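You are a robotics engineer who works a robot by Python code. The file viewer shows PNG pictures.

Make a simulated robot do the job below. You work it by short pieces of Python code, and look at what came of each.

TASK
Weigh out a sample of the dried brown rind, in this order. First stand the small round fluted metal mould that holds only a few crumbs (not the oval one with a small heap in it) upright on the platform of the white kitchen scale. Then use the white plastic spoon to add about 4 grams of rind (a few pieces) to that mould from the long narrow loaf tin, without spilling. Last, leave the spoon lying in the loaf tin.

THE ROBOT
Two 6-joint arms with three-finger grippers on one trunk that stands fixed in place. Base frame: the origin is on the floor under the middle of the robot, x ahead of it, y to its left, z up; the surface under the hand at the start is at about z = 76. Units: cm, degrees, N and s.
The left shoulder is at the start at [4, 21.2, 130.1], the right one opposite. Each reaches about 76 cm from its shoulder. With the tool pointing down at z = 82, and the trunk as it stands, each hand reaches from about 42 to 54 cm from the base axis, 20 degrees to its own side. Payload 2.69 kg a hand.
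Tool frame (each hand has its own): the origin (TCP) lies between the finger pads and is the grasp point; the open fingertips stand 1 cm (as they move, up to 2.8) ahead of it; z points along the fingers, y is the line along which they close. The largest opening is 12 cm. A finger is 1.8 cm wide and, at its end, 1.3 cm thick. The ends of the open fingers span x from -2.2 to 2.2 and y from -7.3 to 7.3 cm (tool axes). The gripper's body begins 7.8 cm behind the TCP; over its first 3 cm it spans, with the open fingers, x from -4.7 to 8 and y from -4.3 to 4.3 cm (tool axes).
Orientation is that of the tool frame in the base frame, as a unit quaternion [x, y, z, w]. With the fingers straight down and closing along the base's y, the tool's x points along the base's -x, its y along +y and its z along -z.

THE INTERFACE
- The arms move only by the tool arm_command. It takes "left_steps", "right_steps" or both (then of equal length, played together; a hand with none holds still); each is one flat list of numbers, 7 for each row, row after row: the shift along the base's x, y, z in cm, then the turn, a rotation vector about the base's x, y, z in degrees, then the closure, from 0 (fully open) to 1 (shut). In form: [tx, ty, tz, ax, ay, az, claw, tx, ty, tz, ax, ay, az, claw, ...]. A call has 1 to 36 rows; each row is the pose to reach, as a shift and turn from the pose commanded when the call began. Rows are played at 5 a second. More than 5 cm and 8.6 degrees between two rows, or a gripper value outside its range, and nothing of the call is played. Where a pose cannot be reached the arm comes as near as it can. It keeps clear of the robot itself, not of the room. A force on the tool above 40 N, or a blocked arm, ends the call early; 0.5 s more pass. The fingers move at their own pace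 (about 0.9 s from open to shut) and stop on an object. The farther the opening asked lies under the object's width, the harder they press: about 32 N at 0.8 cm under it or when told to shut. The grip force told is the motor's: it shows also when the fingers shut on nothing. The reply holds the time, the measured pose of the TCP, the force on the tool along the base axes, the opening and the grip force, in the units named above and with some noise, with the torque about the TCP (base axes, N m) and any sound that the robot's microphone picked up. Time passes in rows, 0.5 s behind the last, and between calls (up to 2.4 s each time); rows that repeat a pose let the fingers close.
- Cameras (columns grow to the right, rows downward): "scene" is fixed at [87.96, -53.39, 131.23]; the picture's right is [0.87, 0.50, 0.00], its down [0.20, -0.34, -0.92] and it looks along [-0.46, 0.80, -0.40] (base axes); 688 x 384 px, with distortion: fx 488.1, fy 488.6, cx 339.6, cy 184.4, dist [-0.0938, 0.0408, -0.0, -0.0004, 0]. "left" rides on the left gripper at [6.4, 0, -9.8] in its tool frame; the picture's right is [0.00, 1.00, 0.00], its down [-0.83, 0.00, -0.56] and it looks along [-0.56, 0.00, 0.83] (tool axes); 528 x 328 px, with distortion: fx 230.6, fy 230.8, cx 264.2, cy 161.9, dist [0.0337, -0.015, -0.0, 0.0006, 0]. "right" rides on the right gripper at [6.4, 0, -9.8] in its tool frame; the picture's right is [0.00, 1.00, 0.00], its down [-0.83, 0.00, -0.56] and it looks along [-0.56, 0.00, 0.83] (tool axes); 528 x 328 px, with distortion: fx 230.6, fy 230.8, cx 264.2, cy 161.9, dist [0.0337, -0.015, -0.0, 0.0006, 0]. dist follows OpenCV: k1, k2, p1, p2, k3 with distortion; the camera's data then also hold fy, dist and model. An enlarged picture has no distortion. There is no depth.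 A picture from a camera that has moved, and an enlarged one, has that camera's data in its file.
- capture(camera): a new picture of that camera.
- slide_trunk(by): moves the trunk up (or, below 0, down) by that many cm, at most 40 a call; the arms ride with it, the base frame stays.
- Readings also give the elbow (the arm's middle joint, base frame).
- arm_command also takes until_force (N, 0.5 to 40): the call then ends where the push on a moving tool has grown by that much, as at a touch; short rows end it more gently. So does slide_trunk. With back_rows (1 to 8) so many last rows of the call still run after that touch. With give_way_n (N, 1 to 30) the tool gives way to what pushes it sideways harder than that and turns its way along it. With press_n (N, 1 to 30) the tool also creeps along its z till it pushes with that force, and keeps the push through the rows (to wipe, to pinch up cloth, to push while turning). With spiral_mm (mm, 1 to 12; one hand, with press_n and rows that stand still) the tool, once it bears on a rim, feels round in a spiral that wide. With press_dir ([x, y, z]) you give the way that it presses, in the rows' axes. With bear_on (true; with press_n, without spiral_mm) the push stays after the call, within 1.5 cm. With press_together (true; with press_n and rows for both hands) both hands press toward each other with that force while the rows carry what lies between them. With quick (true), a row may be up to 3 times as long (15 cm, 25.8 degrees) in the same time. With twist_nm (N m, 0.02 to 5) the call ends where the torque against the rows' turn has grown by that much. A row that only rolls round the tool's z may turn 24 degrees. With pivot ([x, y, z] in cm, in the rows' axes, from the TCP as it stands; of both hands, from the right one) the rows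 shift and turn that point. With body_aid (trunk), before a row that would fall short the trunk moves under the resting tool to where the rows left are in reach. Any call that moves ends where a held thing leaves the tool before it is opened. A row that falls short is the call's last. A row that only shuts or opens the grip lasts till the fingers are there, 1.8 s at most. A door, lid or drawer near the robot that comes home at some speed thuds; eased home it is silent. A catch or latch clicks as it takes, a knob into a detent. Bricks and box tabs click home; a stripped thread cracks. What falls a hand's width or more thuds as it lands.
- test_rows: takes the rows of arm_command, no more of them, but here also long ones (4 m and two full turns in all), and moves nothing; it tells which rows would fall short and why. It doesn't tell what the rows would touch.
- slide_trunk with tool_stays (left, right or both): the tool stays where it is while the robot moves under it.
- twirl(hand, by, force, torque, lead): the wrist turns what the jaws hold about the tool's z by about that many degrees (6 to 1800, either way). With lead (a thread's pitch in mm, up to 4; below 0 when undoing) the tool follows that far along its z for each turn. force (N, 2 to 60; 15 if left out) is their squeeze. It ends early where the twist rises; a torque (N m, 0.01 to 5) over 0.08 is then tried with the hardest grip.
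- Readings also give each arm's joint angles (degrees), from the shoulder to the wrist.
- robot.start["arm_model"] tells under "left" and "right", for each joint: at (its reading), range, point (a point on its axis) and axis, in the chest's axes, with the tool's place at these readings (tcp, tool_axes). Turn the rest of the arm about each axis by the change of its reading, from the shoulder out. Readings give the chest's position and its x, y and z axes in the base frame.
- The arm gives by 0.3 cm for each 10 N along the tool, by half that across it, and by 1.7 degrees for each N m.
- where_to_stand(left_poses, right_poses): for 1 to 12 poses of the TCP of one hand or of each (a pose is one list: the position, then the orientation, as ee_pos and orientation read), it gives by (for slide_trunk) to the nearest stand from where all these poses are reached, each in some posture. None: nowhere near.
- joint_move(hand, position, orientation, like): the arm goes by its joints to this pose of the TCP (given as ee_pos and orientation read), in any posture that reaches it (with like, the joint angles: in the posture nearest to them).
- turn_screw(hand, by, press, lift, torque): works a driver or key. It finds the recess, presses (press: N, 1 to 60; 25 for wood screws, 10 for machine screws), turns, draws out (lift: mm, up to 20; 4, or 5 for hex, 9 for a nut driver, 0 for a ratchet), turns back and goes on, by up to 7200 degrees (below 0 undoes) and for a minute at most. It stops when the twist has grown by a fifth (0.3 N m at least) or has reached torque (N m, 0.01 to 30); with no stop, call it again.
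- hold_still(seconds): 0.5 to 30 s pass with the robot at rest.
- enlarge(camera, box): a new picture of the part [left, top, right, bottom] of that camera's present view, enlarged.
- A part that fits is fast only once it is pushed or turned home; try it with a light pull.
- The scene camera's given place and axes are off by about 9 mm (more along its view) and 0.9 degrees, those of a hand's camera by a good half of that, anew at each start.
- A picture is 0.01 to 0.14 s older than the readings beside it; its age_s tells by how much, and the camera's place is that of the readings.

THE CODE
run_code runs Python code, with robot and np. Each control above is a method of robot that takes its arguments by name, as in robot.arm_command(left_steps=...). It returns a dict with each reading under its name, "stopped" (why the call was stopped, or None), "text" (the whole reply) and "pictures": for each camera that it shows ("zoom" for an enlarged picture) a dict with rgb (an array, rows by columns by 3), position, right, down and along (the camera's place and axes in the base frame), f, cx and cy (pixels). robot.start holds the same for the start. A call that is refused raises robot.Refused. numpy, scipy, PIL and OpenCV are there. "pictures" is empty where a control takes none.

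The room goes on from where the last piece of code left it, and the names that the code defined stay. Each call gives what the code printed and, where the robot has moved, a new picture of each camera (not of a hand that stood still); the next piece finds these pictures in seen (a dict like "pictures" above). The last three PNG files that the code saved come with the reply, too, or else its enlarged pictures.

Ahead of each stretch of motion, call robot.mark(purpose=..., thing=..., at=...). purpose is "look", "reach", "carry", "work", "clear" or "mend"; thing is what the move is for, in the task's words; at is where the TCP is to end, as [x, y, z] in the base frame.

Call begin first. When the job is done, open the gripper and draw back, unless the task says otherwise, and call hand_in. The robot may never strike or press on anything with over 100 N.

Request:
begin()

```text
The code runs in /workdir/runs/start0.
time: 0.0
left_ee_pos: [35.49, 42.73, 112.83]
left_orientation: [-0.001, 1.0, 0.0, 0.0]
left_contact_force: [0.2, 0.3, 0.3]
left_torque: [0.03, 0.01, -0.03]
left_opening: 11.97
left_gripper_force: 0.0
left_joint angles: [-24.2, 128.8, 0.0, 100.7, 124.3, -59.3, 9.7]
left_elbow: [14.03, 44.21, 145.56]
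right_ee_pos: [45.4, -21.15, 91.08]
right_orientation: [0.0, 1.0, 0.0, 0.0]
right_contact_force: [-0.3, -0.9, -0.5]
right_torque: [0.05, -0.01, 0.0]
right_opening: 12.0
right_gripper_force: 0.1
right_joint angles: [32.6, 0.0, 0.0, 78.9, 0.0, -111.5, 0.0]
right_elbow: [22.15, -21.05, 106.94]
trunk travel left (down, up): [-42.8, 7.0]
chest position: [0.0, 0.01, 130.04]
chest axes: [[1.0, 0.0, -0.0002], [0.0, 1.0, -0.0002], [0.0002, 0.0002, 1.0]]
at 0 s; pictures: scene, right, left
```

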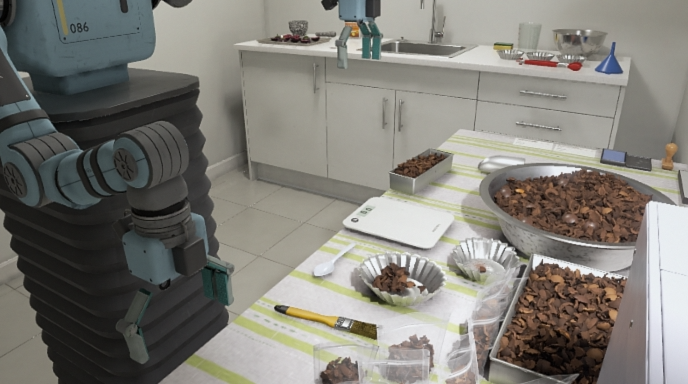

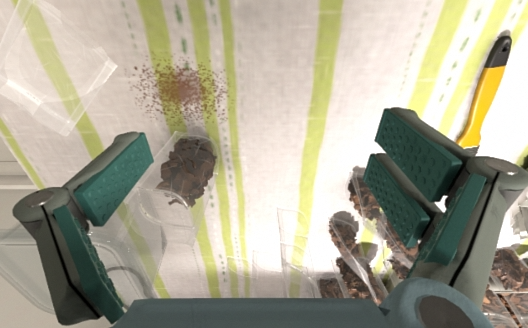

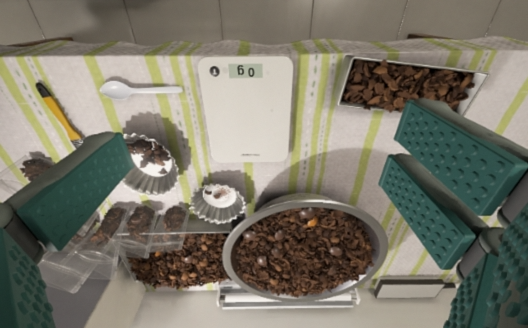

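```python
import json
print(robot.start.keys())
for k,v in robot.start['pictures'].items():
    print(k,{a:(b if a!='rgb' else b.shape) for a,b in v.items()})
print(robot.start['arm_model'])
from PIL import Image
def save(p,name):
    Image.fromarray(p['rgb']).save(name)
r=robot.enlarge(camera='scene',box=[290,130,560,330]); z=r['pictures']['zoom']; print({a:(b if a!='rgb' else b.shape) for a,b in z.items()}); save(z,'a.png'); zs1=z
r=robot.enlarge(camera='left',box=[80,40,320,240]); z=r['pictures']['zoom']; print({a:(b if a!='rgb' else b.shape) for a,b in z.items()}); save(z,'b.png'); zl1=z
r=robot.enlarge(camera='left',box=[320,30,500,150]); z=r['pictures']['zoom']; save(z,'c.png'); zl2=z
```

```text
dict_keys(['stopped', 'text', 'time', 'left_ee_pos', 'left_orientation', 'left_contact_force', 'left_torque', 'left_opening', 'left_gripper_force', 'left_joint angles', 'left_elbow', 'right_ee_pos', 'right_orientation', 'right_contact_force', 'right_torque', 'right_opening', 'right_gripper_force', 'right_joint angles', 'right_elbow', 'trunk travel left (down, up)', 'chest position', 'chest axes', 'pictures', 'arm_model'])
scene {'position': array([ 87.96, -53.39, 131.23]), 'right': array([0.8663, 0.4996, 0.    ]), 'down': array([ 0.198 , -0.3434, -0.9181]), 'along': array([-0.4586,  0.7953, -0.3964]), 'f': 488.1, 'cx': 339.6, 'cy': 184.4, 'fy': 488.6, 'dist': array([-0.0938,  0.0408, -0.    , -0.0004,  0.    ]), 'model': 'radial', 'age_s': 0.101, 'rgb': (384, 688, 3)}
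right {'position': array([ 38.9 , -21.06, 100.95]), 'right': array([-6.5e-03,  1.0e+00, -3.0e-04]), 'down': array([0.8317, 0.0055, 0.5552]), 'along': array([ 0.5552,  0.0033, -0.8317]), 'f': 230.6, 'cx': 264.2, 'cy': 161.9, 'fy': 230.8, 'dist': array([ 0.0337, -0.015 , -0.    ,  0.0006,  0.    ]), 'model': 'radial', 'age_s': 0.085, 'rgb': (328, 528, 3)}
left {'position': array([ 29.13,  42.7 , 122.54]), 'right': array([4.4e-03, 1.0e+00, 5.0e-04]), 'down': array([ 0.8314, -0.0039,  0.5556]), 'along': array([ 0.5556, -0.002 , -0.8314]), 'f': 230.6, 'cx': 264.2, 'cy': 161.9, 'fy': 230.8, 'dist': array([ 0.0337, -0.015 , -0.    ,  0.0006,  0.    ]), 'model': 'radial', 'age_s': 0.075, 'rgb': (328, 528, 3)}
{'left': {'at': [-24.22, 128.81, 0.0, 100.72, 124.27, -59.35, 9.73], 'range': [[-66.0, 170.0], [-23.0, 147.0], [0.0, 0.0], [2.0, 144.0], [-164.0, 164.0], [-115.0, 115.0], [-172.0, 172.0]], 'point': [[3.98, 14.72, 0.01], [3.98, 21.18, 0.01], [6.24, 28.04, 5.04], [14.04, 44.02, 15.64], [21.7, 45.04, 13.09], [35.47, 42.68, 4.82], [35.48, 42.69, -0.68]], 'axis': [[0.0, -1.0, -0.0002], [0.912, 0.0001, -0.4101], [0.0, 0.0, 0.0], [-0.3196, 0.6269, -0.7105], [-0.8483, 0.1449, 0.5094], [-0.169, -0.9856, -0.001], [-0.0007, -0.0009, 1.0]], 'slides': [False, False, False, False, False, False, False], 'tcp': [35.49, 42.7, -17.22], 'tool_axes': [[-1.0, 0.0001, -0.0007], [0.0001, 1.0, 0.0009], [0.0007, 0.0009, -1.0]]}, 'right': {'at': [32.62, 0.0, 0.0, 78.88, 0.0, -111.49, 0.01], 'range': [[-66.0, 170.0], [-23.0, 147.0], [0.0, 0.0], [2.0, 144.0], [-164.0, 164.0], [-115.0, 115.0], [-172.0, 172.0]], 'point': [[3.98, -14.76, 0.01], [3.98, -21.23, 0.01], [8.72, -21.23, -7.4], [22.12, -21.22, -23.19], [30.25, -21.22, -22.96], [45.36, -21.23, -17.01], [45.36, -21.22, -22.51]], 'axis': [[0.0, -1.0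, -0.0002], [-0.8422, 0.0001, -0.5392], [0.0, 0.0, 0.0], [0.0, -1.0, -0.0002], [0.9304, -0.0001, 0.3666], [0.0, -1.0, -0.0001], [0.0002, 0.0001, -1.0]], 'slides': [False, False, False, False, False, False, False], 'tcp': [45.36, -21.22, -39.05], 'tool_axes': [[-1.0, 0.0001, -0.0002], [0.0001, 1.0, 0.0001], [0.0002, 0.0001, -1.0]]}}
{'position': array([ 87.96, -53.39, 131.23]), 'right': array([0.8663, 0.4996, 0.    ]), 'down': array([ 0.198 , -0.3434, -0.9181]), 'along': array([-0.4586,  0.7953, -0.3964]), 'f': 911.8, 'cx': 179.4, 'cy': 103.4, 'age_s': 0.101, 'rgb': (382, 688, 3)}
{'position': array([ 29.13,  42.7 , 122.54]), 'right': array([4.4e-03, 1.0e+00, 5.0e-04]), 'down': array([ 0.8314, -0.0039,  0.5556]), 'along': array([ 0.5556, -0.002 , -0.8314]), 'f': 382.0, 'cx': 368.3, 'cy': 199.8, 'age_s': 0.075, 'rgb': (328, 528, 3)}
at 0 s; pictures: a.png, b.png, c.png
```

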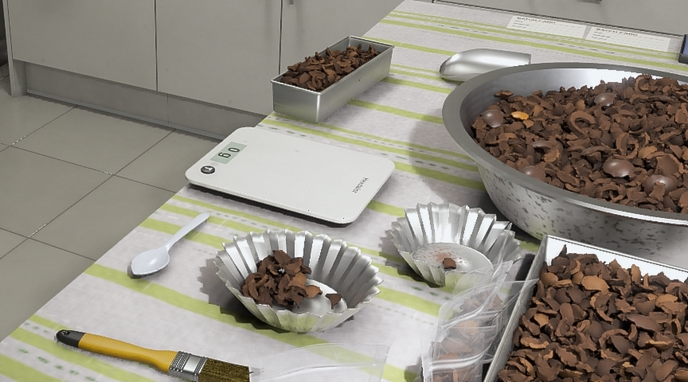

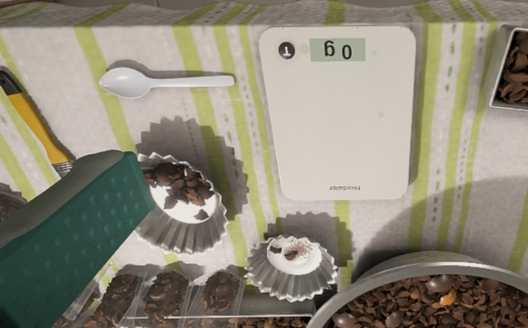

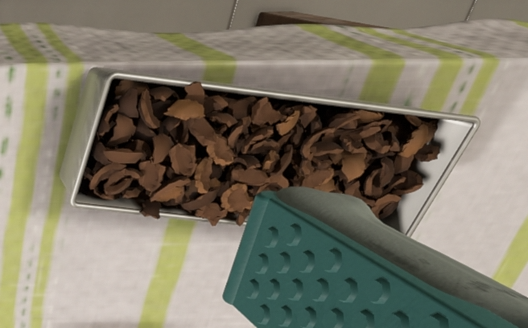

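```python
import cv2
def ray(p,u,v):
    if 'dist' in p and p.get('dist') is not None:
        K=np.array([[p['f'],0,p['cx']],[0,p.get('fy',p['f']),p['cy']],[0,0,1]])
        xy=cv2.undistortPoints(np.array([[[u,v]]],float),K,np.array(p['dist']))[0,0]
    else:
        xy=np.array([(u-p['cx'])/p['f'],(v-p['cy'])/p['f']])
    d=np.array(p['along'])+xy[0]*np.array(p['right'])+xy[1]*np.array(p['down'])
    return np.array(p['position'],float),d/np.linalg.norm(d)
def onz(p,u,v,z):
    o,d=ray(p,u,v); return o+d*(z-o[2])/d[2]
def tri(*obs):
    A=np.zeros((3,3));b=np.zeros(3);R=[]
    for p,u,v in obs:
        o,d=ray(p,u,v);M=np.eye(3)-np.outer(d,d);A+=M;b+=M@o;R.append((o,M))
    X=np.linalg.solve(A,b)
    return X,[round(float(np.linalg.norm(M@(X-o))),2) for o,M in R]
def proj(p,X):
    X=np.atleast_2d(np.array(X,float))-p['position']
    c=np.stack([X@p['right'],X@p['down'],X@p['along']],1)
    x=c[:,0]/c[:,2];y=c[:,1]/c[:,2]
    if 'dist' in p and p.get('dist') is not None:
        k1,k2,p1,p2,k3=p['dist'];r2=x*x+y*y;g=1+k1*r2+k2*r2*r2+k3*r2**3
        x,y=x*g+2*p1*x*y+p2*(r2+2*x*x),y*g+p1*(r2+2*y*y)+2*p2*x*y
    return np.stack([p['cx']+p['f']*x,p['cy']+p.get('fy',p['f'])*y],1)
def zoom(cam,box,name,scale=2):
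    z=robot.enlarge(camera=cam,box=box)['pictures']['zoom']
    z=dict(z)
    if scale!=1:
        z['rgb']=cv2.resize(z['rgb'],None,fx=scale,fy=scale,interpolation=cv2.INTER_CUBIC)
        z['f']*=scale; z['cx']=(z['cx']+.5)*scale-.5; z['cy']=(z['cy']+.5)*scale-.5
    save(z,name); return z
np.set_printoptions(precision=2,suppress=True)
s_m=zoom('scene',[435,225,535,290],'a.png',1.5)
l_m=zoom('left',[175,172,265,232],'b.png')
s_sp=zoom('scene',[295,235,375,285],'c.png',1.5)
```

```text
at 0 s; pictures: a.png, b.png, c.png
```

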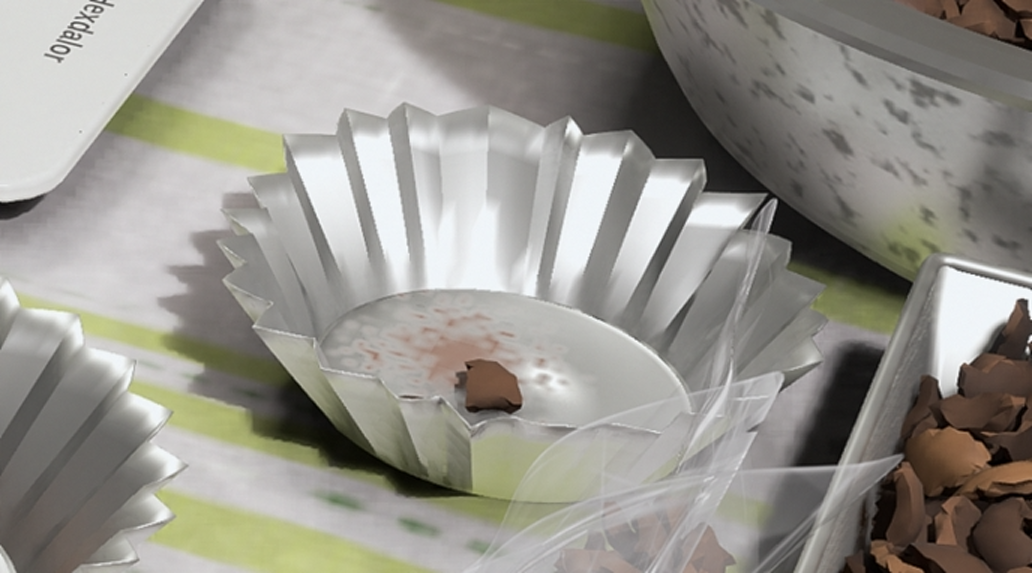

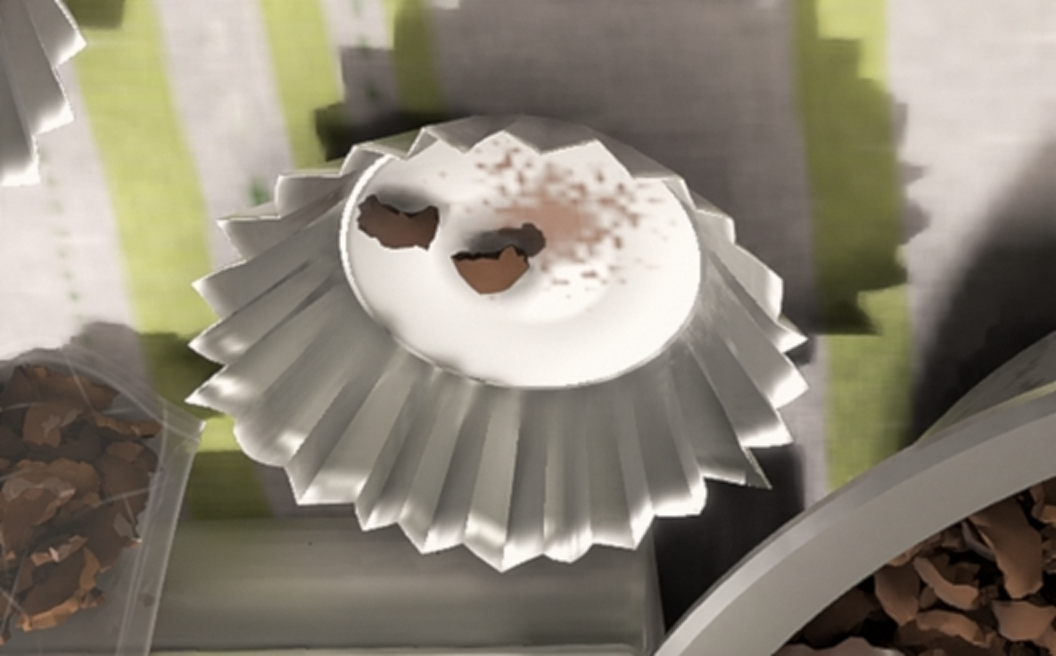

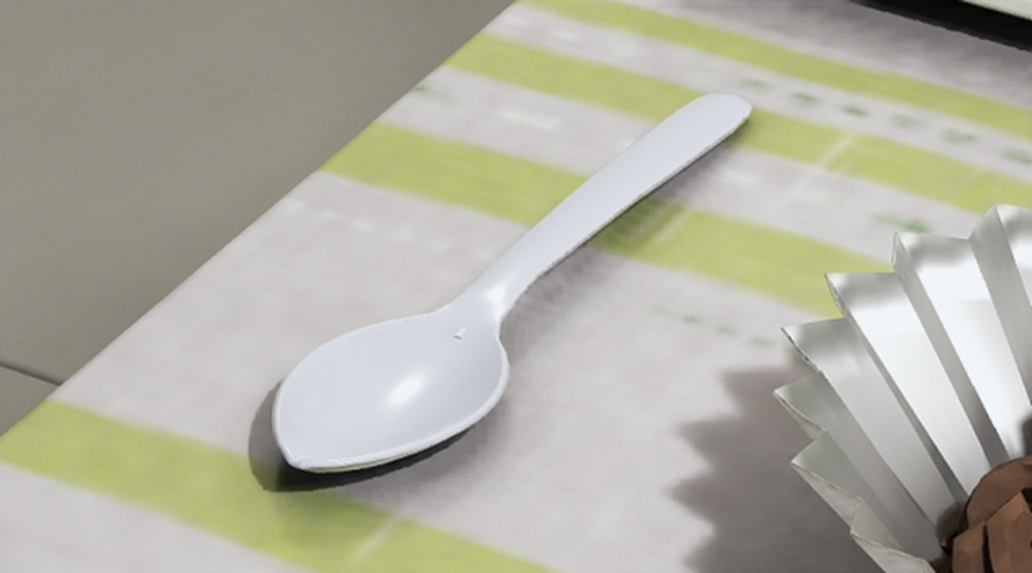

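```python
l_sp=zoom('left',[92,62,192,118],'a.png')
s_sc=zoom('scene',[335,185,465,258],'b.png',1.5)
s_t=zoom('scene',[375,138,470,200],'c.png',1.5)
```

```text
at 0 s; pictures: a.png, b.png, c.png
```

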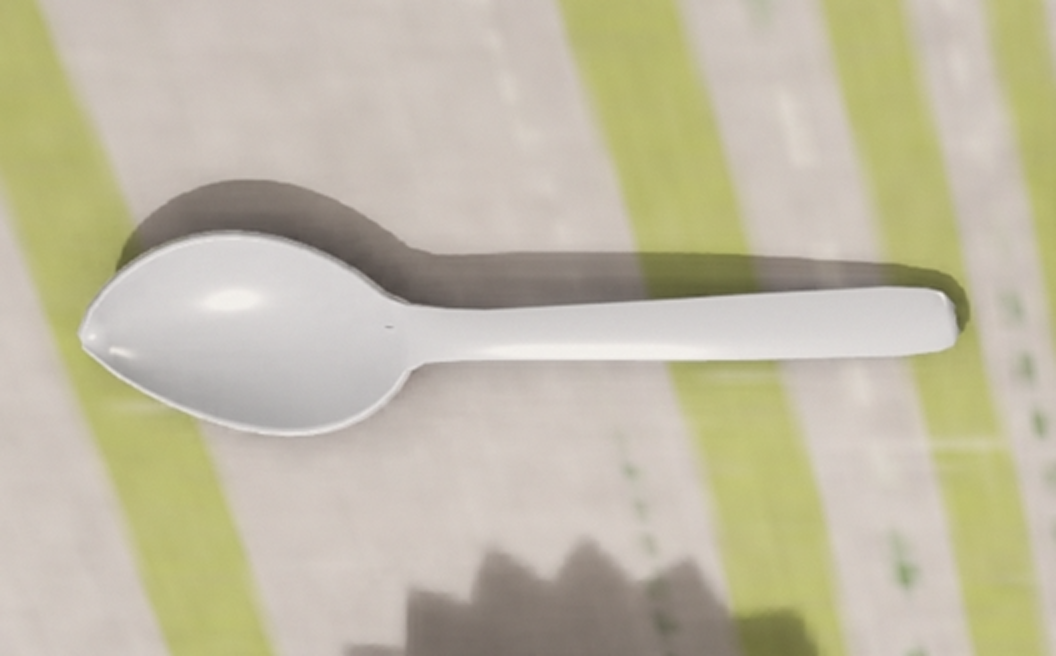

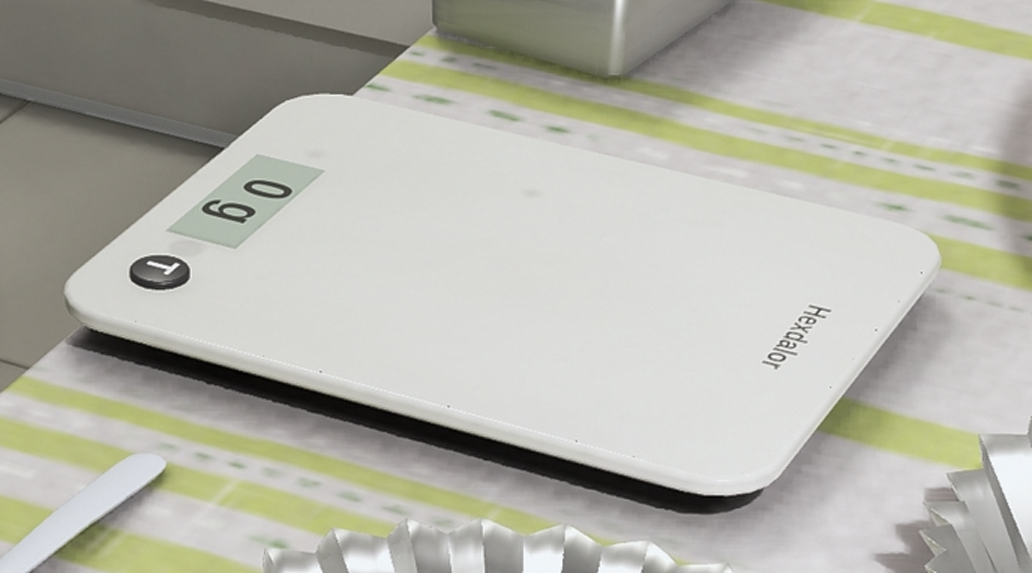

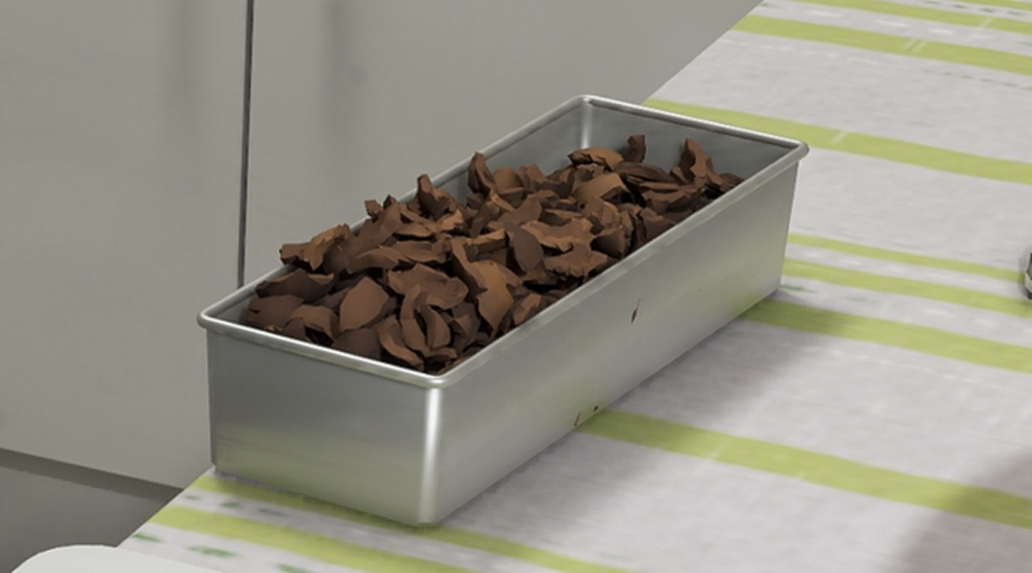

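```python
l_sc=zoom('left',[185,50,305,170],'a.png')
l_t=zoom('left',[330,40,495,140],'b.png')
print('spoon tip',tri((s_sp,297,466),(l_sp,80,338)))
print('spoon end',tri((s_sp,737,98),(l_sp,955,318)))
print('spoon mark',tri((s_sp,459,334),(l_sp,389,327)))
print('crumb',tri((s_m,492,385),(l_m,491,270)))
print('tin near -x',tri((s_t,200,320),(zl2,113,73)))
print('tin near +x',tri((s_t,440,384),(zl2,72,205)))
print('tin far -x',tri((s_t,583,97),(zl2,479,119)))
print('T',tri((s_sc,160,268),(zl1,286,50)))
```

```text
spoon tip (array([43.46, 12.1 , 78.14]), [1.26, 1.26])
spoon end (array([43.52, 27.47, 77.29]), [1.32, 1.32])
spoon mark (array([43.44, 17.41, 77.72]), [1.27, 1.27])
crumb (array([71.27, 30.49, 77.48]), [1.02, 1.02])
tin near -x (array([37.3 , 58.1 , 81.61]), [1.46, 1.46])
tin near +x (array([45.41, 57.06, 81.52]), [1.35, 1.35])
tin far -x (array([40.21, 82.22, 81.28]), [1.65, 1.65])
T (array([39.8 , 34.43, 79.09]), [1.38, 1.38])
at 0 s; pictures: a.png, b.png
```

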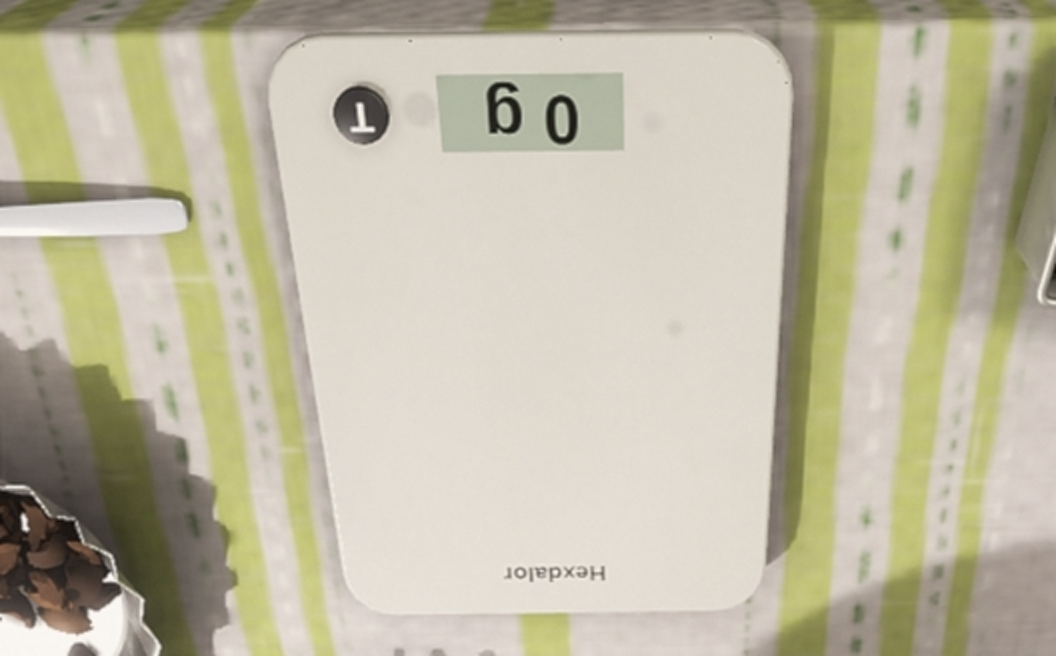

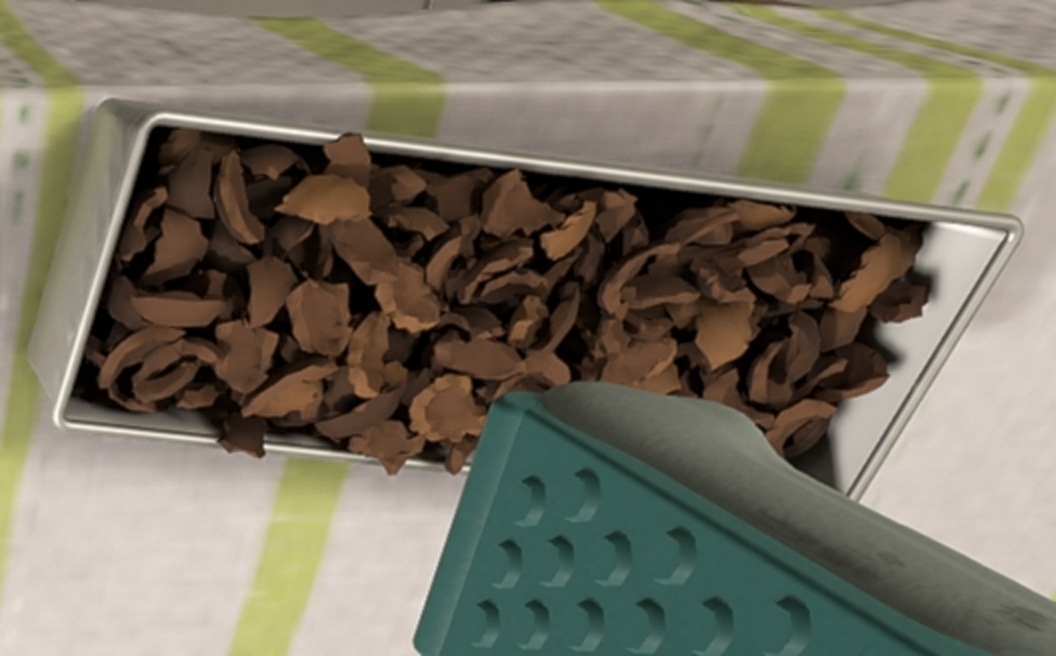

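```python
from scipy.spatial.transform import Rotation as Rot
from scipy.optimize import least_squares
r_b=zoom('right',[420,20,528,160],'a.png')
l_b=zoom('left',[20,70,100,150],'b.png')
s_b=zoom('scene',[265,285,385,350],'c.png',1.5)
tips=[(504,570),(423,552),(363,529),(298,503),(186,402),(189,345),(193,286),(219,221),(279,176),(355,146),(425,128),(600,142),(682,180),(733,220),(780,280),(806,340),(807,387),(792,441),(770,487),(703,510),(637,548),(570,560)]
bot=[(342,240),(350,290),(385,335),(440,368),(540,389),(620,372),(675,330),(703,260),(695,210),(350,190),(380,155)]
def circ(P):
    P=np.array(P)[:,:2];A=np.c_[2*P,np.ones(len(P))];s=np.linalg.lstsq(A,(P**2).sum(1),rcond=None)[0];r=np.sqrt(s[2]+s[0]**2+s[1]**2)
    return s[:2],round(r,2),round(np.std(np.linalg.norm(P-s[:2],axis=1)),2)
for z in (76,76.3,77): print('bot',z,circ([onz(l_m,u,v,z) for u,v in bot]))
for z in (79,79.5,80,80.5,81): print('rim',z,circ([onz(l_m,u,v,z) for u,v in tips]))
```

```text
bot 76 (array([70.97, 30.55]), np.float64(4.45), np.float64(0.07))
bot 76.3 (array([70.7 , 30.63]), np.float64(4.42), np.float64(0.07))
bot 77 (array([70.07, 30.81]), np.float64(4.36), np.float64(0.07))
rim 79 (array([71.5 , 30.42]), np.float64(7.22), np.float64(0.2))
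rim 79.5 (array([71.01, 30.56]), np.float64(7.13), np.float64(0.2))
rim 80 (array([70.52, 30.7 ]), np.float64(7.05), np.float64(0.19))
rim 80.5 (array([70.04, 30.84]), np.float64(6.97), np.float64(0.19))
rim 81 (array([69.55, 30.98]), np.float64(6.88), np.float64(0.19))
at 0 s; pictures: a.png, b.png, c.png
```

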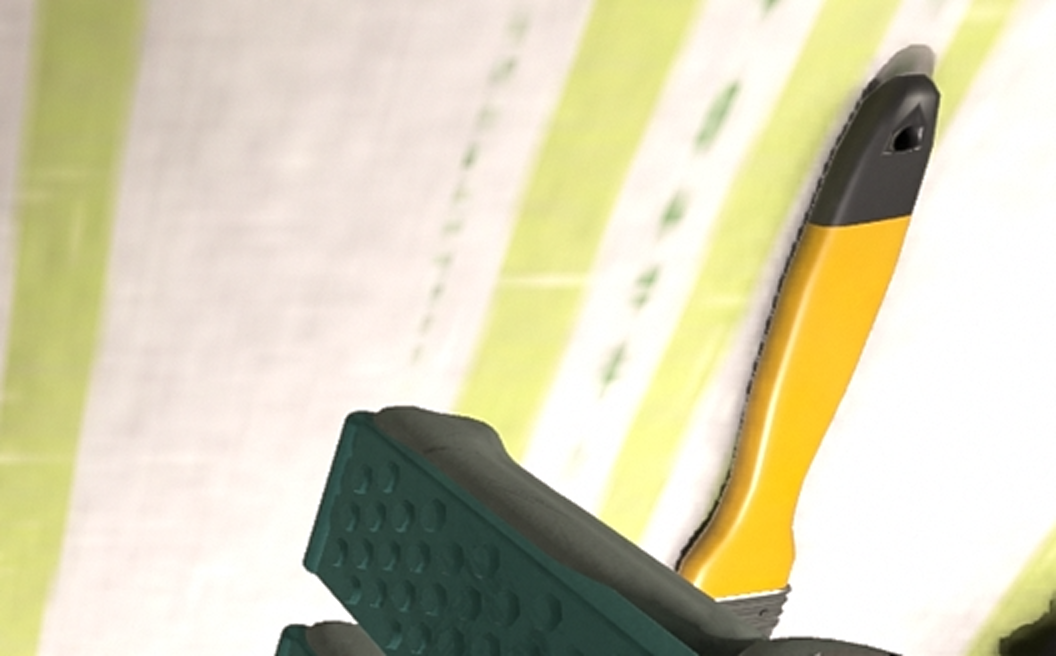

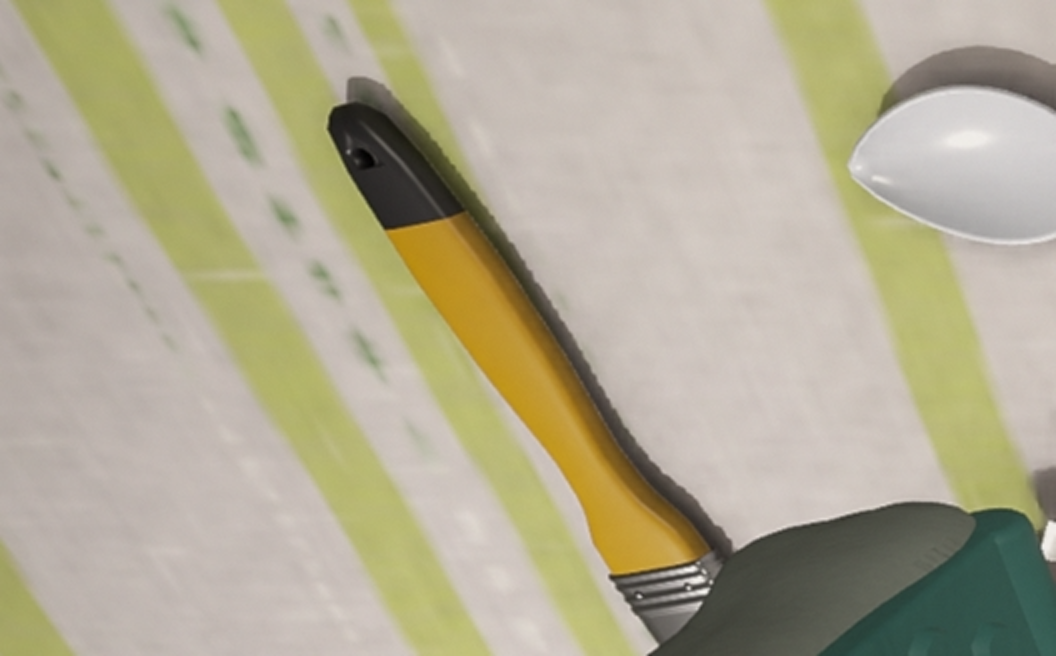

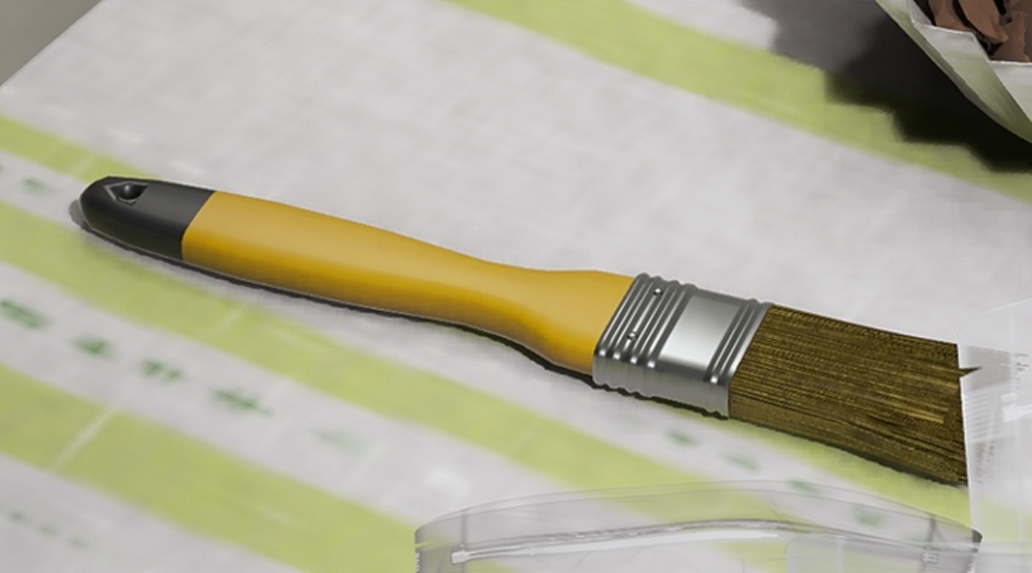

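```python
def adj(p,x):
    B=np.stack([p['right'],p['down'],p['along']],1)
    B2=B@Rot.from_rotvec(np.radians(x[3:6])).as_matrix()
    q=dict(p);q['position']=np.array(p['position'])+B@x[:3];q['right'],q['down'],q['along']=B2.T
    return q
OBS={ # name: (on table?, [(cam,pic,u,v)])
 'g1':(1,[('right',r_b,715,115),('left',l_b,240,136),('scene',s_b,22,316)]),
 'g2':(1,[('right',r_b,676,212),('left',l_b,285,214),('scene',s_b,93,347)]),
 'g3':(1,[('right',r_b,645,288),('left',l_b,322,277),('scene',s_b,161,372)]),
 'g4':(1,[('right',r_b,615,366),('left',l_b,367,350),('scene',s_b,240,402)]),
 'hole':(0,[('right',r_b,906,138),('left',l_b,361,157),('scene',s_b,128,191)]),
 'riv':(0,[('right',r_b,763,611),('left',l_b,688,590),('scene',s_b,657,292)]),
 'sp_tip':(0,[('scene',s_sp,297,466),('left',l_sp,80,338)]),
 'sp_end':(0,[('scene',s_sp,737,98),('left',l_sp,955,318)]),
 'sp_mark':(0,[('scene',s_sp,459,334),('left',l_sp,389,327)]),
 'g5':(1,[('scene',s_sp,910,223),('left',l_sp,906,570)]),
 'g6':(1,[('scene',s_sp,850,111),('left',l_sp,1037,422)]),
 'g7':(1,[('scene',s_sp,803,98),('left',l_sp,1025,367)]),
 'crumb':(0,[('scene',s_m,492,385),('left',l_m,491,270)]),
 'tinA':(0,[('scene',s_t,203,319),('left',l_t,153,118)]),
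 'tinB':(0,[('scene',s_t,438,382),('left',l_t,59,422)]),
 'tinC':(0,[('scene',s_t,584,99),('left',l_t,1017,221)]),
 'T':(0,[('scene',s_sc,160,268),('left',l_sc,361,116)]),
 'd1':(0,[('scene',s_sc,166,231),('left',l_sc,436,75)]),
 'd2':(0,[('scene',s_sc,257,154),('left',l_sc,623,72)]),
 'd3':(0,[('scene',s_sc,324,169),('left',l_sc,624,149)]),
 'd4':(0,[('scene',s_sc,236,249),('left',l_sc,442,152)]),
 'spot':(0,[('scene',s_sc,531,193),('left',l_sc,675,327)]),
 'H':(0,[('scene',s_sc,819,310),('left',l_sc,599,573)]),
}
CI={'scene':0,'left':6,'right':12}
def bundle(OBS,zt_prior=(76,0.35),verbose=True):
    names=list(OBS)
    X0=[tri(*[(p,u,v) for c,p,u,v in OBS[n][1]])[0] for n in names]
    x0=np.r_[np.zeros(18),76,np.ravel(X0)]
    sig=np.r_[[.5,.5,.9],[.55]*3,[.3,.3,.45],[.3]*3,[.3,.3,.45],[.3]*3]
    def res(x):
        r=list(x[:18]/sig)+[(x[18]-zt_prior[0])/zt_prior[1]]
        for i,n in enumerate(names):
            X=x[19+3*i:22+3*i]
            if OBS[n][0]: r.append((X[2]-x[18])/0.03)
            for c,p,u,v in OBS[n][1]:
                q=adj(p,x[CI[c]:CI[c]+6]); e=(proj(q,X)[0]-[u,v])/p['f']
                r+=list(e/(0.0007 if c=='scene' else 0.002))
        return np.array(r)
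    s=least_squares(res,x0,loss='soft_l1',f_scale=2)
    x=s.x
    P={n:x[19+3*i:22+3*i] for i,n in enumerate(names)}
    if verbose:
        print('cost',s.cost,'zt',x[18]); [print(c,x[k:k+6]) for c,k in CI.items()]
        for n in names: print(n,P[n])
    return {c:x[k:k+6] for c,k in CI.items()},x[18],P
CAL,zt,P=bundle(OBS)
L=lambda p:adj(p,CAL['left']); S=lambda p:adj(p,CAL['scene'])
for z in (76.1,76.3): print('bot',z,circ([onz(L(l_m),u,v,z) for u,v in bot]))
stips=[(284,136),(345,108),(405,101),(487,105),(570,116),(633,130),(703,160),(772,195),(792,240),(825,284),(828,320),(822,360),(472,428),(375,378),(254,327),(222,281),(218,243),(222,211),(248,179)]
for z in (79.5,80,80.5,81): print('rim',z,circ([onz(L(l_m),u,v,z) for u,v in tips]),circ([onz(S(s_m),u,v,z) for u,v in stips]))
```

```text
cost 12.039550795796112 zt 76.0797800631067
scene [-0.13 -0.28  0.77 -0.52 -0.97  0.33]
left [ 0.22 -0.15  0.89  0.21  0.62  0.34]
right [-0.32  0.17 -0.31 -0.12 -0.04  0.09]
g1 [42.01 -2.06 76.08]
g2 [43.86 -2.05 76.08]
g3 [45.46 -2.01 76.08]
g4 [47.28 -1.9  76.07]
hole [42.27  1.26 76.99]
riv [53.36  3.91 77.05]
sp_tip [42.61 12.33 77.09]
sp_end [42.58 27.67 76.32]
sp_mark [42.55 17.64 76.69]
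g5 [47.39 25.69 76.08]
g6 [44.53 28.71 76.08]
g7 [43.51 28.68 76.08]
crumb [69.96 31.05 76.65]
tinA [36.35 57.95 80.9 ]
tinB [44.18 56.93 80.94]
tinC [39.03 81.34 80.81]
T [38.89 34.56 78.13]
d1 [37.69 37.08 77.91]
d2 [37.63 43.1  77.91]
d3 [40.01 43.11 77.96]
d4 [40.09 37.07 77.92]
spot [46.24 44.9  77.88]
H [56.6  41.99 77.93]
bot 76.1 (array([70.07, 31.7 ]), np.float64(4.33), np.float64(0.06))
bot 76.3 (array([69.89, 31.75]), np.float64(4.31), np.float64(0.06))
rim 79.5 (array([70.15, 31.67]), np.float64(6.93), np.float64(0.18)) (array([69.93, 32.11]), np.float64(6.88), np.float64(0.25))
rim 80 (array([69.66, 31.8 ]), np.float64(6.84), np.float64(0.18)) (array([70.1 , 31.28]), np.float64(6.82), np.float64(0.25))
rim 80.5 (array([69.18, 31.94]), np.float64(6.76), np.float64(0.18)) (array([70.27, 30.46]), np.float64(6.75), np.float64(0.24))
rim 81 (array([68.7 , 32.07]), np.float64(6.68), np.float64(0.18)) (array([70.44, 29.64]), np.float64(6.68), np.float64(0.24))
at 0 s; pictures: none, as the robot has not moved
```

```python
s_t1=zoom('scene',[388,150,432,182],'a.png',1.5)
s_t2=zoom('scene',[412,143,456,173],'b.png',1.5)
l_t1=zoom('left',[335,50,420,115],'c.png')
print(s_t1['f'],s_t['f'],l_t1['f'])
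```

```text
8703.900000000001 4487.1 2348.8
at 0 s; pictures: a.png, b.png, c.png
```

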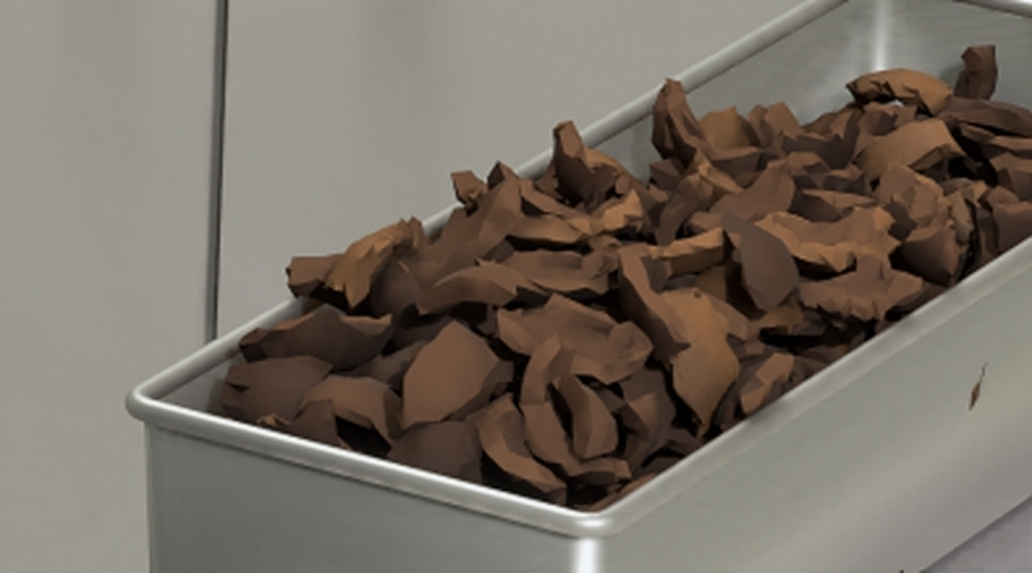

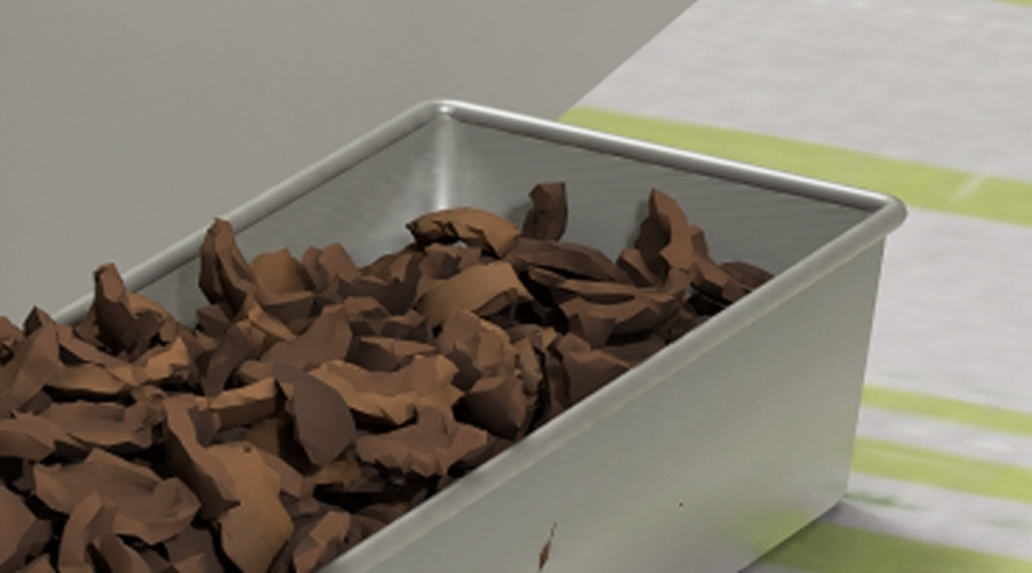

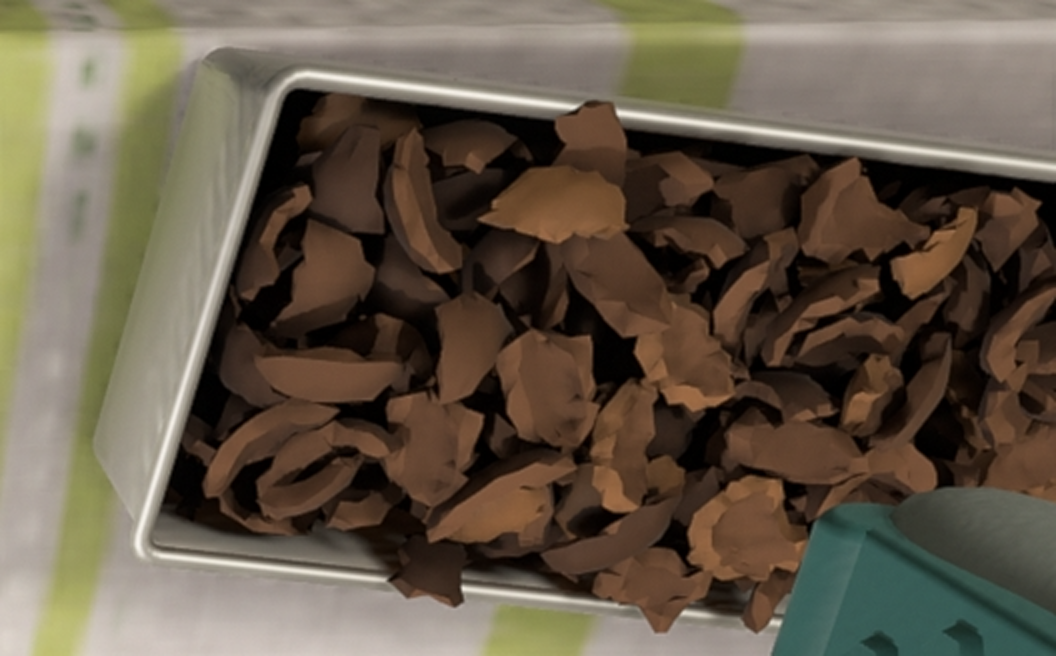

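```python
l_t2=zoom('left',[405,55,490,120],'a.png')
s_g=zoom('scene',[90,200,260,375],'b.png',1.5)
s_g2=zoom('scene',[310,0,410,75],'c.png',1.5)
```

```text
at 0 s; pictures: a.png, b.png, c.png
```

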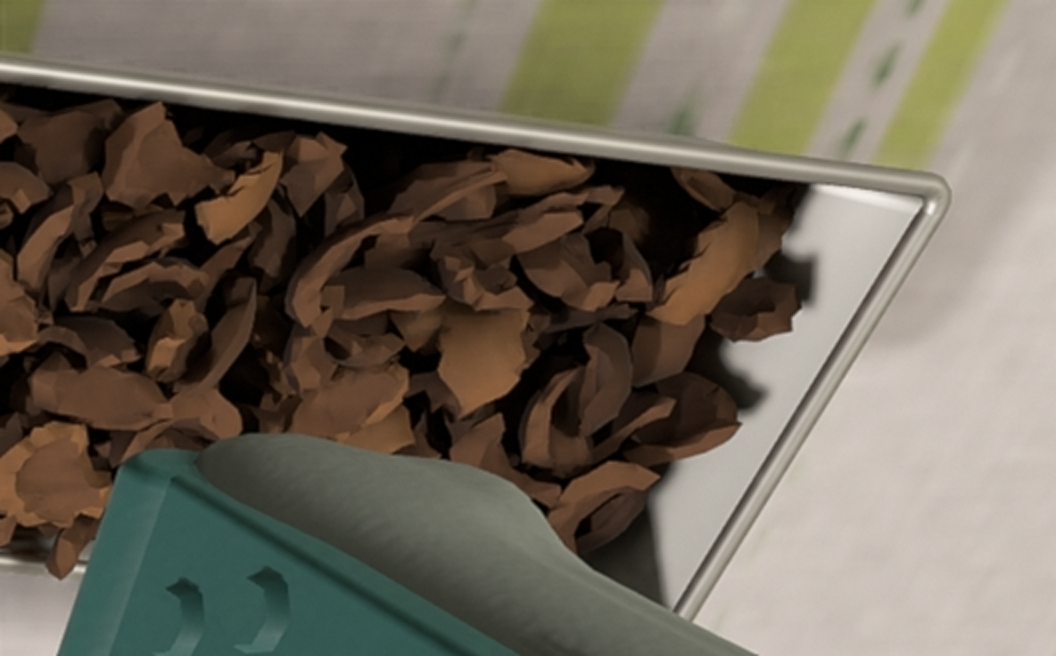

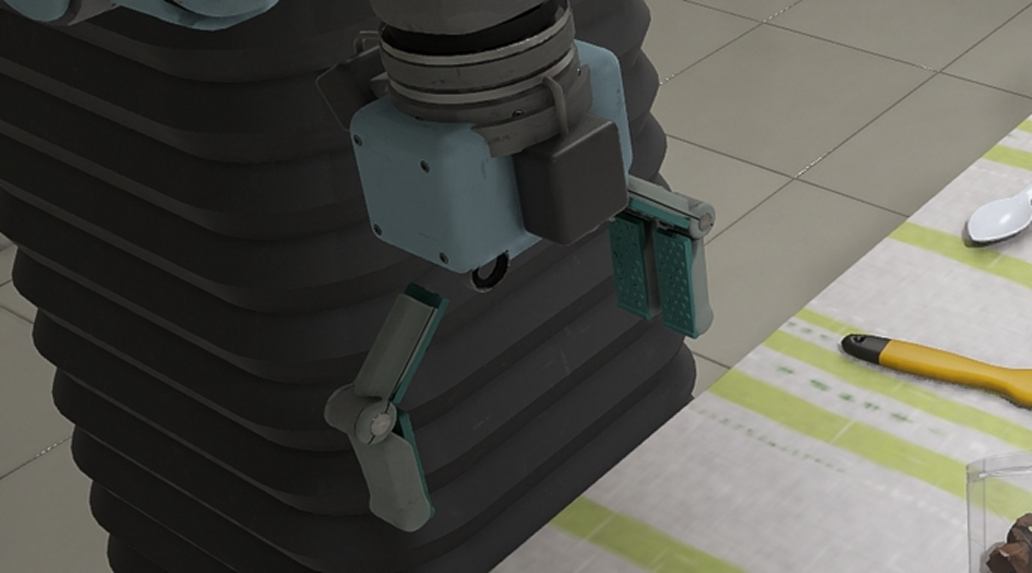

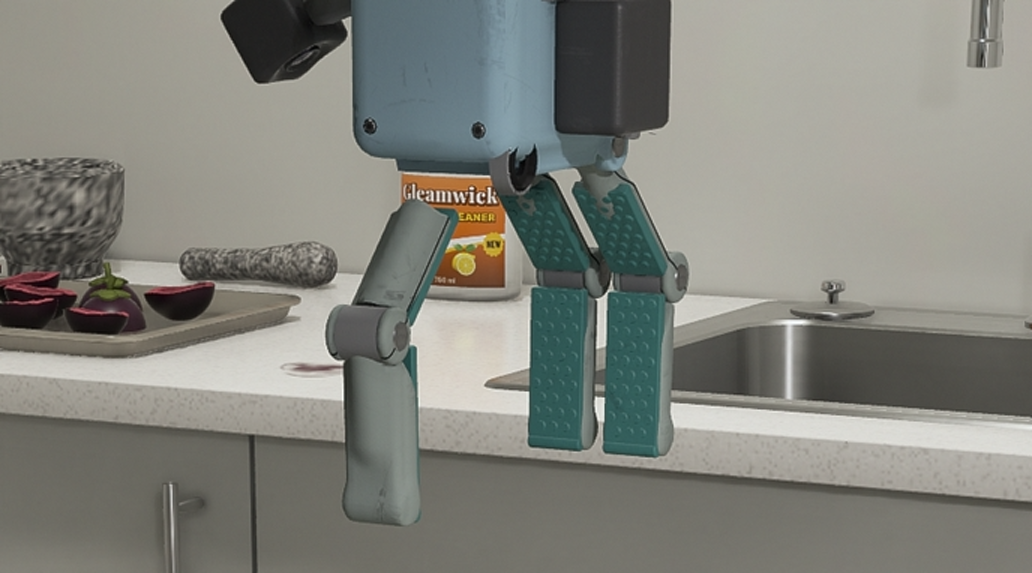

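```python
st=robot.start
def onplane(p,u,v,n,c):
    o,d=ray(p,u,v);n=np.array(n,float);return o+d*(c-n@o)/(n@d)
tcp=np.array(st['left_ee_pos'])
for nm,(u,v) in dict(a_tl=(531,288),a_tr=(585,289),a_bl=(528,447),a_br=(581,450),b_tl=(608,293),b_tr=(662,294),b_bl=(604,453),b_br=(656,456)).items():
    print(nm,onplane(S(s_g2),u,v,[0,1,0],tcp[1]+6)-tcp, onplane(s_g2,u,v,[0,1,0],tcp[1]+6)-tcp)
# heap points
for nm,a,b in [('orange tip',(s_t1,355,308),(l_t1,478,220)),('rim piece',(s_t1,290,270),(l_t1,580,108)),('peak1',(s_t1,568,122),(l_t1,856,158)),('far orange',(s_t2,462,212),(l_t2,715,255)),('far up',(s_t2,548,185),(l_t2,790,310)),('far up2',(s_t2,655,190),(l_t2,738,420)),('orange2',(s_t2,480,280),(l_t2,485,355)),('flat',(s_t1,570,340),(l_t1,545,390)),('flat2',(s_t1,820,235),(l_t1,748,525)),('near',(s_t1,450,370),(l_t1,325,280))]:
    print(nm,tri((S(a[0]),a[1],a[2]),(L(b[0]),b[1],b[2])))
# spoon handle edges
ls=L(l_sp);ss=S(s_sp)
top_l=[(410,305),(480,309),(560,305),(660,299),(760,293),(860,287),(930,288)]
bot_l=[(415,368),(480,360),(560,360),(660,360),(760,359),(860,357),(930,352)]
top_s=[(440,310),(470,287),(520,240),(580,188),(640,138),(695,98)]
bot_s=[(500,330),(522,293),(580,248),(640,201),(700,158),(745,122)]
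def curve_tri(pl,cl,ps,cs):
    cs=np.array(cs,float);t=np.linspace(0,len(cs)-1,300);C=np.c_[np.interp(t,range(len(cs)),cs[:,0]),np.interp(t,range(len(cs)),cs[:,1])]
    for u,v in cl:
        zz=np.linspace(75.5,78,126);X=np.array([onz(pl,u,v,z) for z in zz]);uv=proj(ps,X)
        d=np.linalg.norm(uv[:,None]-C[None],axis=2).min(1);print(X[d.argmin()],round(d.min(),1))
curve_tri(ls,top_l,ss,top_s);print();curve_tri(ls,bot_l,ss,bot_s);print()
curve_tri(ls,[(120,270),(170,241),(230,231),(300,245),(360,278)],ss,[(290,460),(273,415),(290,372),(330,340),(385,320),(440,310)]);print()
curve_tri(ls,[(130,380),(200,418),(290,436),(350,424),(395,392)],ss,[(300,468),(350,466),(420,445),(480,415),(506,375),(500,330)])
AM=st['arm_model']
def fk(h,q,cz=130.04):
    m=AM[h];R=np.eye(3);t=np.zeros(3);pts=[]
    for i in range(7):
        a=np.array(m['axis'][i]);p=np.array(m['point'][i]);pts.append(R@p+t)
        if np.linalg.norm(a)<.5: continue
        Ri=Rot.from_rotvec(a/np.linalg.norm(a)*np.radians(q[i]-m['at'][i])).as_matrix()
        t=R@(p-Ri@p)+t;R=R@Ri
    o=np.array([0,0,cz])
    return R@np.array(m['tcp'])+t+o,R@np.array(m['tool_axes']).T,np.array(pts)+o
def ik(h,pos,Rm,q0,cz):
    m=AM[h];idx=[0,1,3,4,5,6];rg=np.array(m['range'])[idx]
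    def f(x):
        q=np.zeros(7);q[idx]=x;p,R,_=fk(h,q,cz)
        return np.r_[p-pos,np.degrees(Rot.from_matrix(R@Rm.T).as_rotvec())*.3]
    s=least_squares(f,np.clip(np.array(q0,float)[idx],rg[:,0]+.01,rg[:,1]-.01),bounds=(rg[:,0],rg[:,1]),xtol=1e-5,ftol=1e-6,max_nfev=40)
    q=np.zeros(7);q[idx]=s.x
    return q,np.linalg.norm(s.fun),fk(h,q,cz)[2]
print(fk('left',st['left_joint angles']))
```

```text
a_tl [-2.55  6.    4.21] [-0.45  6.    5.39]
a_tr [-0.69  6.    4.28] [1.39 6.   5.46]
a_bl [-2.62  6.   -0.56] [-0.46  6.    0.64]
a_br [-0.76  6.   -0.51] [1.38 6.   0.69]
b_tl [0.09 6.   4.21] [2.16 6.   5.39]
b_tr [1.9  6.   4.27] [3.96 6.   5.47]
b_bl [ 0.03  6.   -0.54] [2.17 6.   0.67]
b_br [ 1.81  6.   -0.5 ] [3.93 6.   0.71]
orange tip (array([38.41, 61.24, 81.67]), [0.0, 0.0])
rim piece (array([36.75, 62.52, 81.52]), [0.01, 0.01])
peak1 (array([38.23, 67.62, 82.1 ]), [0.97, 0.97])
far orange (array([40.44, 78.76, 80.1 ]), [0.1, 0.1])
far up (array([41.31, 80.37, 80.23]), [0.03, 0.03])
far up2 (array([43.15, 80.08, 80.56]), [0.03, 0.03])
orange2 (array([42.07, 75.2 , 80.43]), [0.11, 0.11])
flat (array([41.24, 63.3 , 81.05]), [0.15, 0.15])
flat2 (array([43.54, 67.27, 81.77]), [0.0, 0.0])
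near (array([40.04, 59.53, 81.3 ]), [0.69, 0.69])
[42.08 18.25 76.92] 0.1
[42.15 19.49 76.96] 0.6
[42.1  20.91 76.92] 0.4
[42.04 22.65 76.8 ] 0.4
[41.98 24.4  76.68] 0.5
[41.94 26.13 76.5 ] 0.5
[42.01 27.32 76.34] 6.1

[43.24 17.93 76.82] 0.3
[43.07 19.21 76.94] 0.2
[43.1  20.6  76.86] 0.4
[43.14 22.35 76.76] 0.5
[43.18 24.09 76.62] 0.4
[43.21 25.84 76.46] 0.2
[43.18 27.07 76.28] 3.1

[41.41 13.45 77.04] 0.1
[41.1  14.04 76.3 ] 0.2
[40.8  15.5  76.86] 0.2
[41.05 16.62 76.84] 0.5
[41.62 17.49 76.86] 0.3

[43.36 12.88 77.02] 0.2
[44.05 13.9  77.06] 0.6
[44.43 15.35 76.96] 0.3
[44.17 16.59 77.1 ] 0.0
[43.78 17.24 76.48] 0.4
(array([ 35.52,  42.7 , 112.83]), array([[-1.,  0.,  0.],
       [ 0.,  1.,  0.],
       [-0.,  0., -1.]]), array([[  3.98,  14.72, 130.05],
       [  3.98,  21.18, 130.05],
       [  6.24,  28.04, 135.08],
       [ 14.03,  44.02, 145.68],
       [ 21.69,  45.05, 143.13],
       [ 35.47,  42.69, 134.87],
       [ 35.49,  42.7 , 129.37]]))
at 0 s; pictures: none, as the robot has not moved
```

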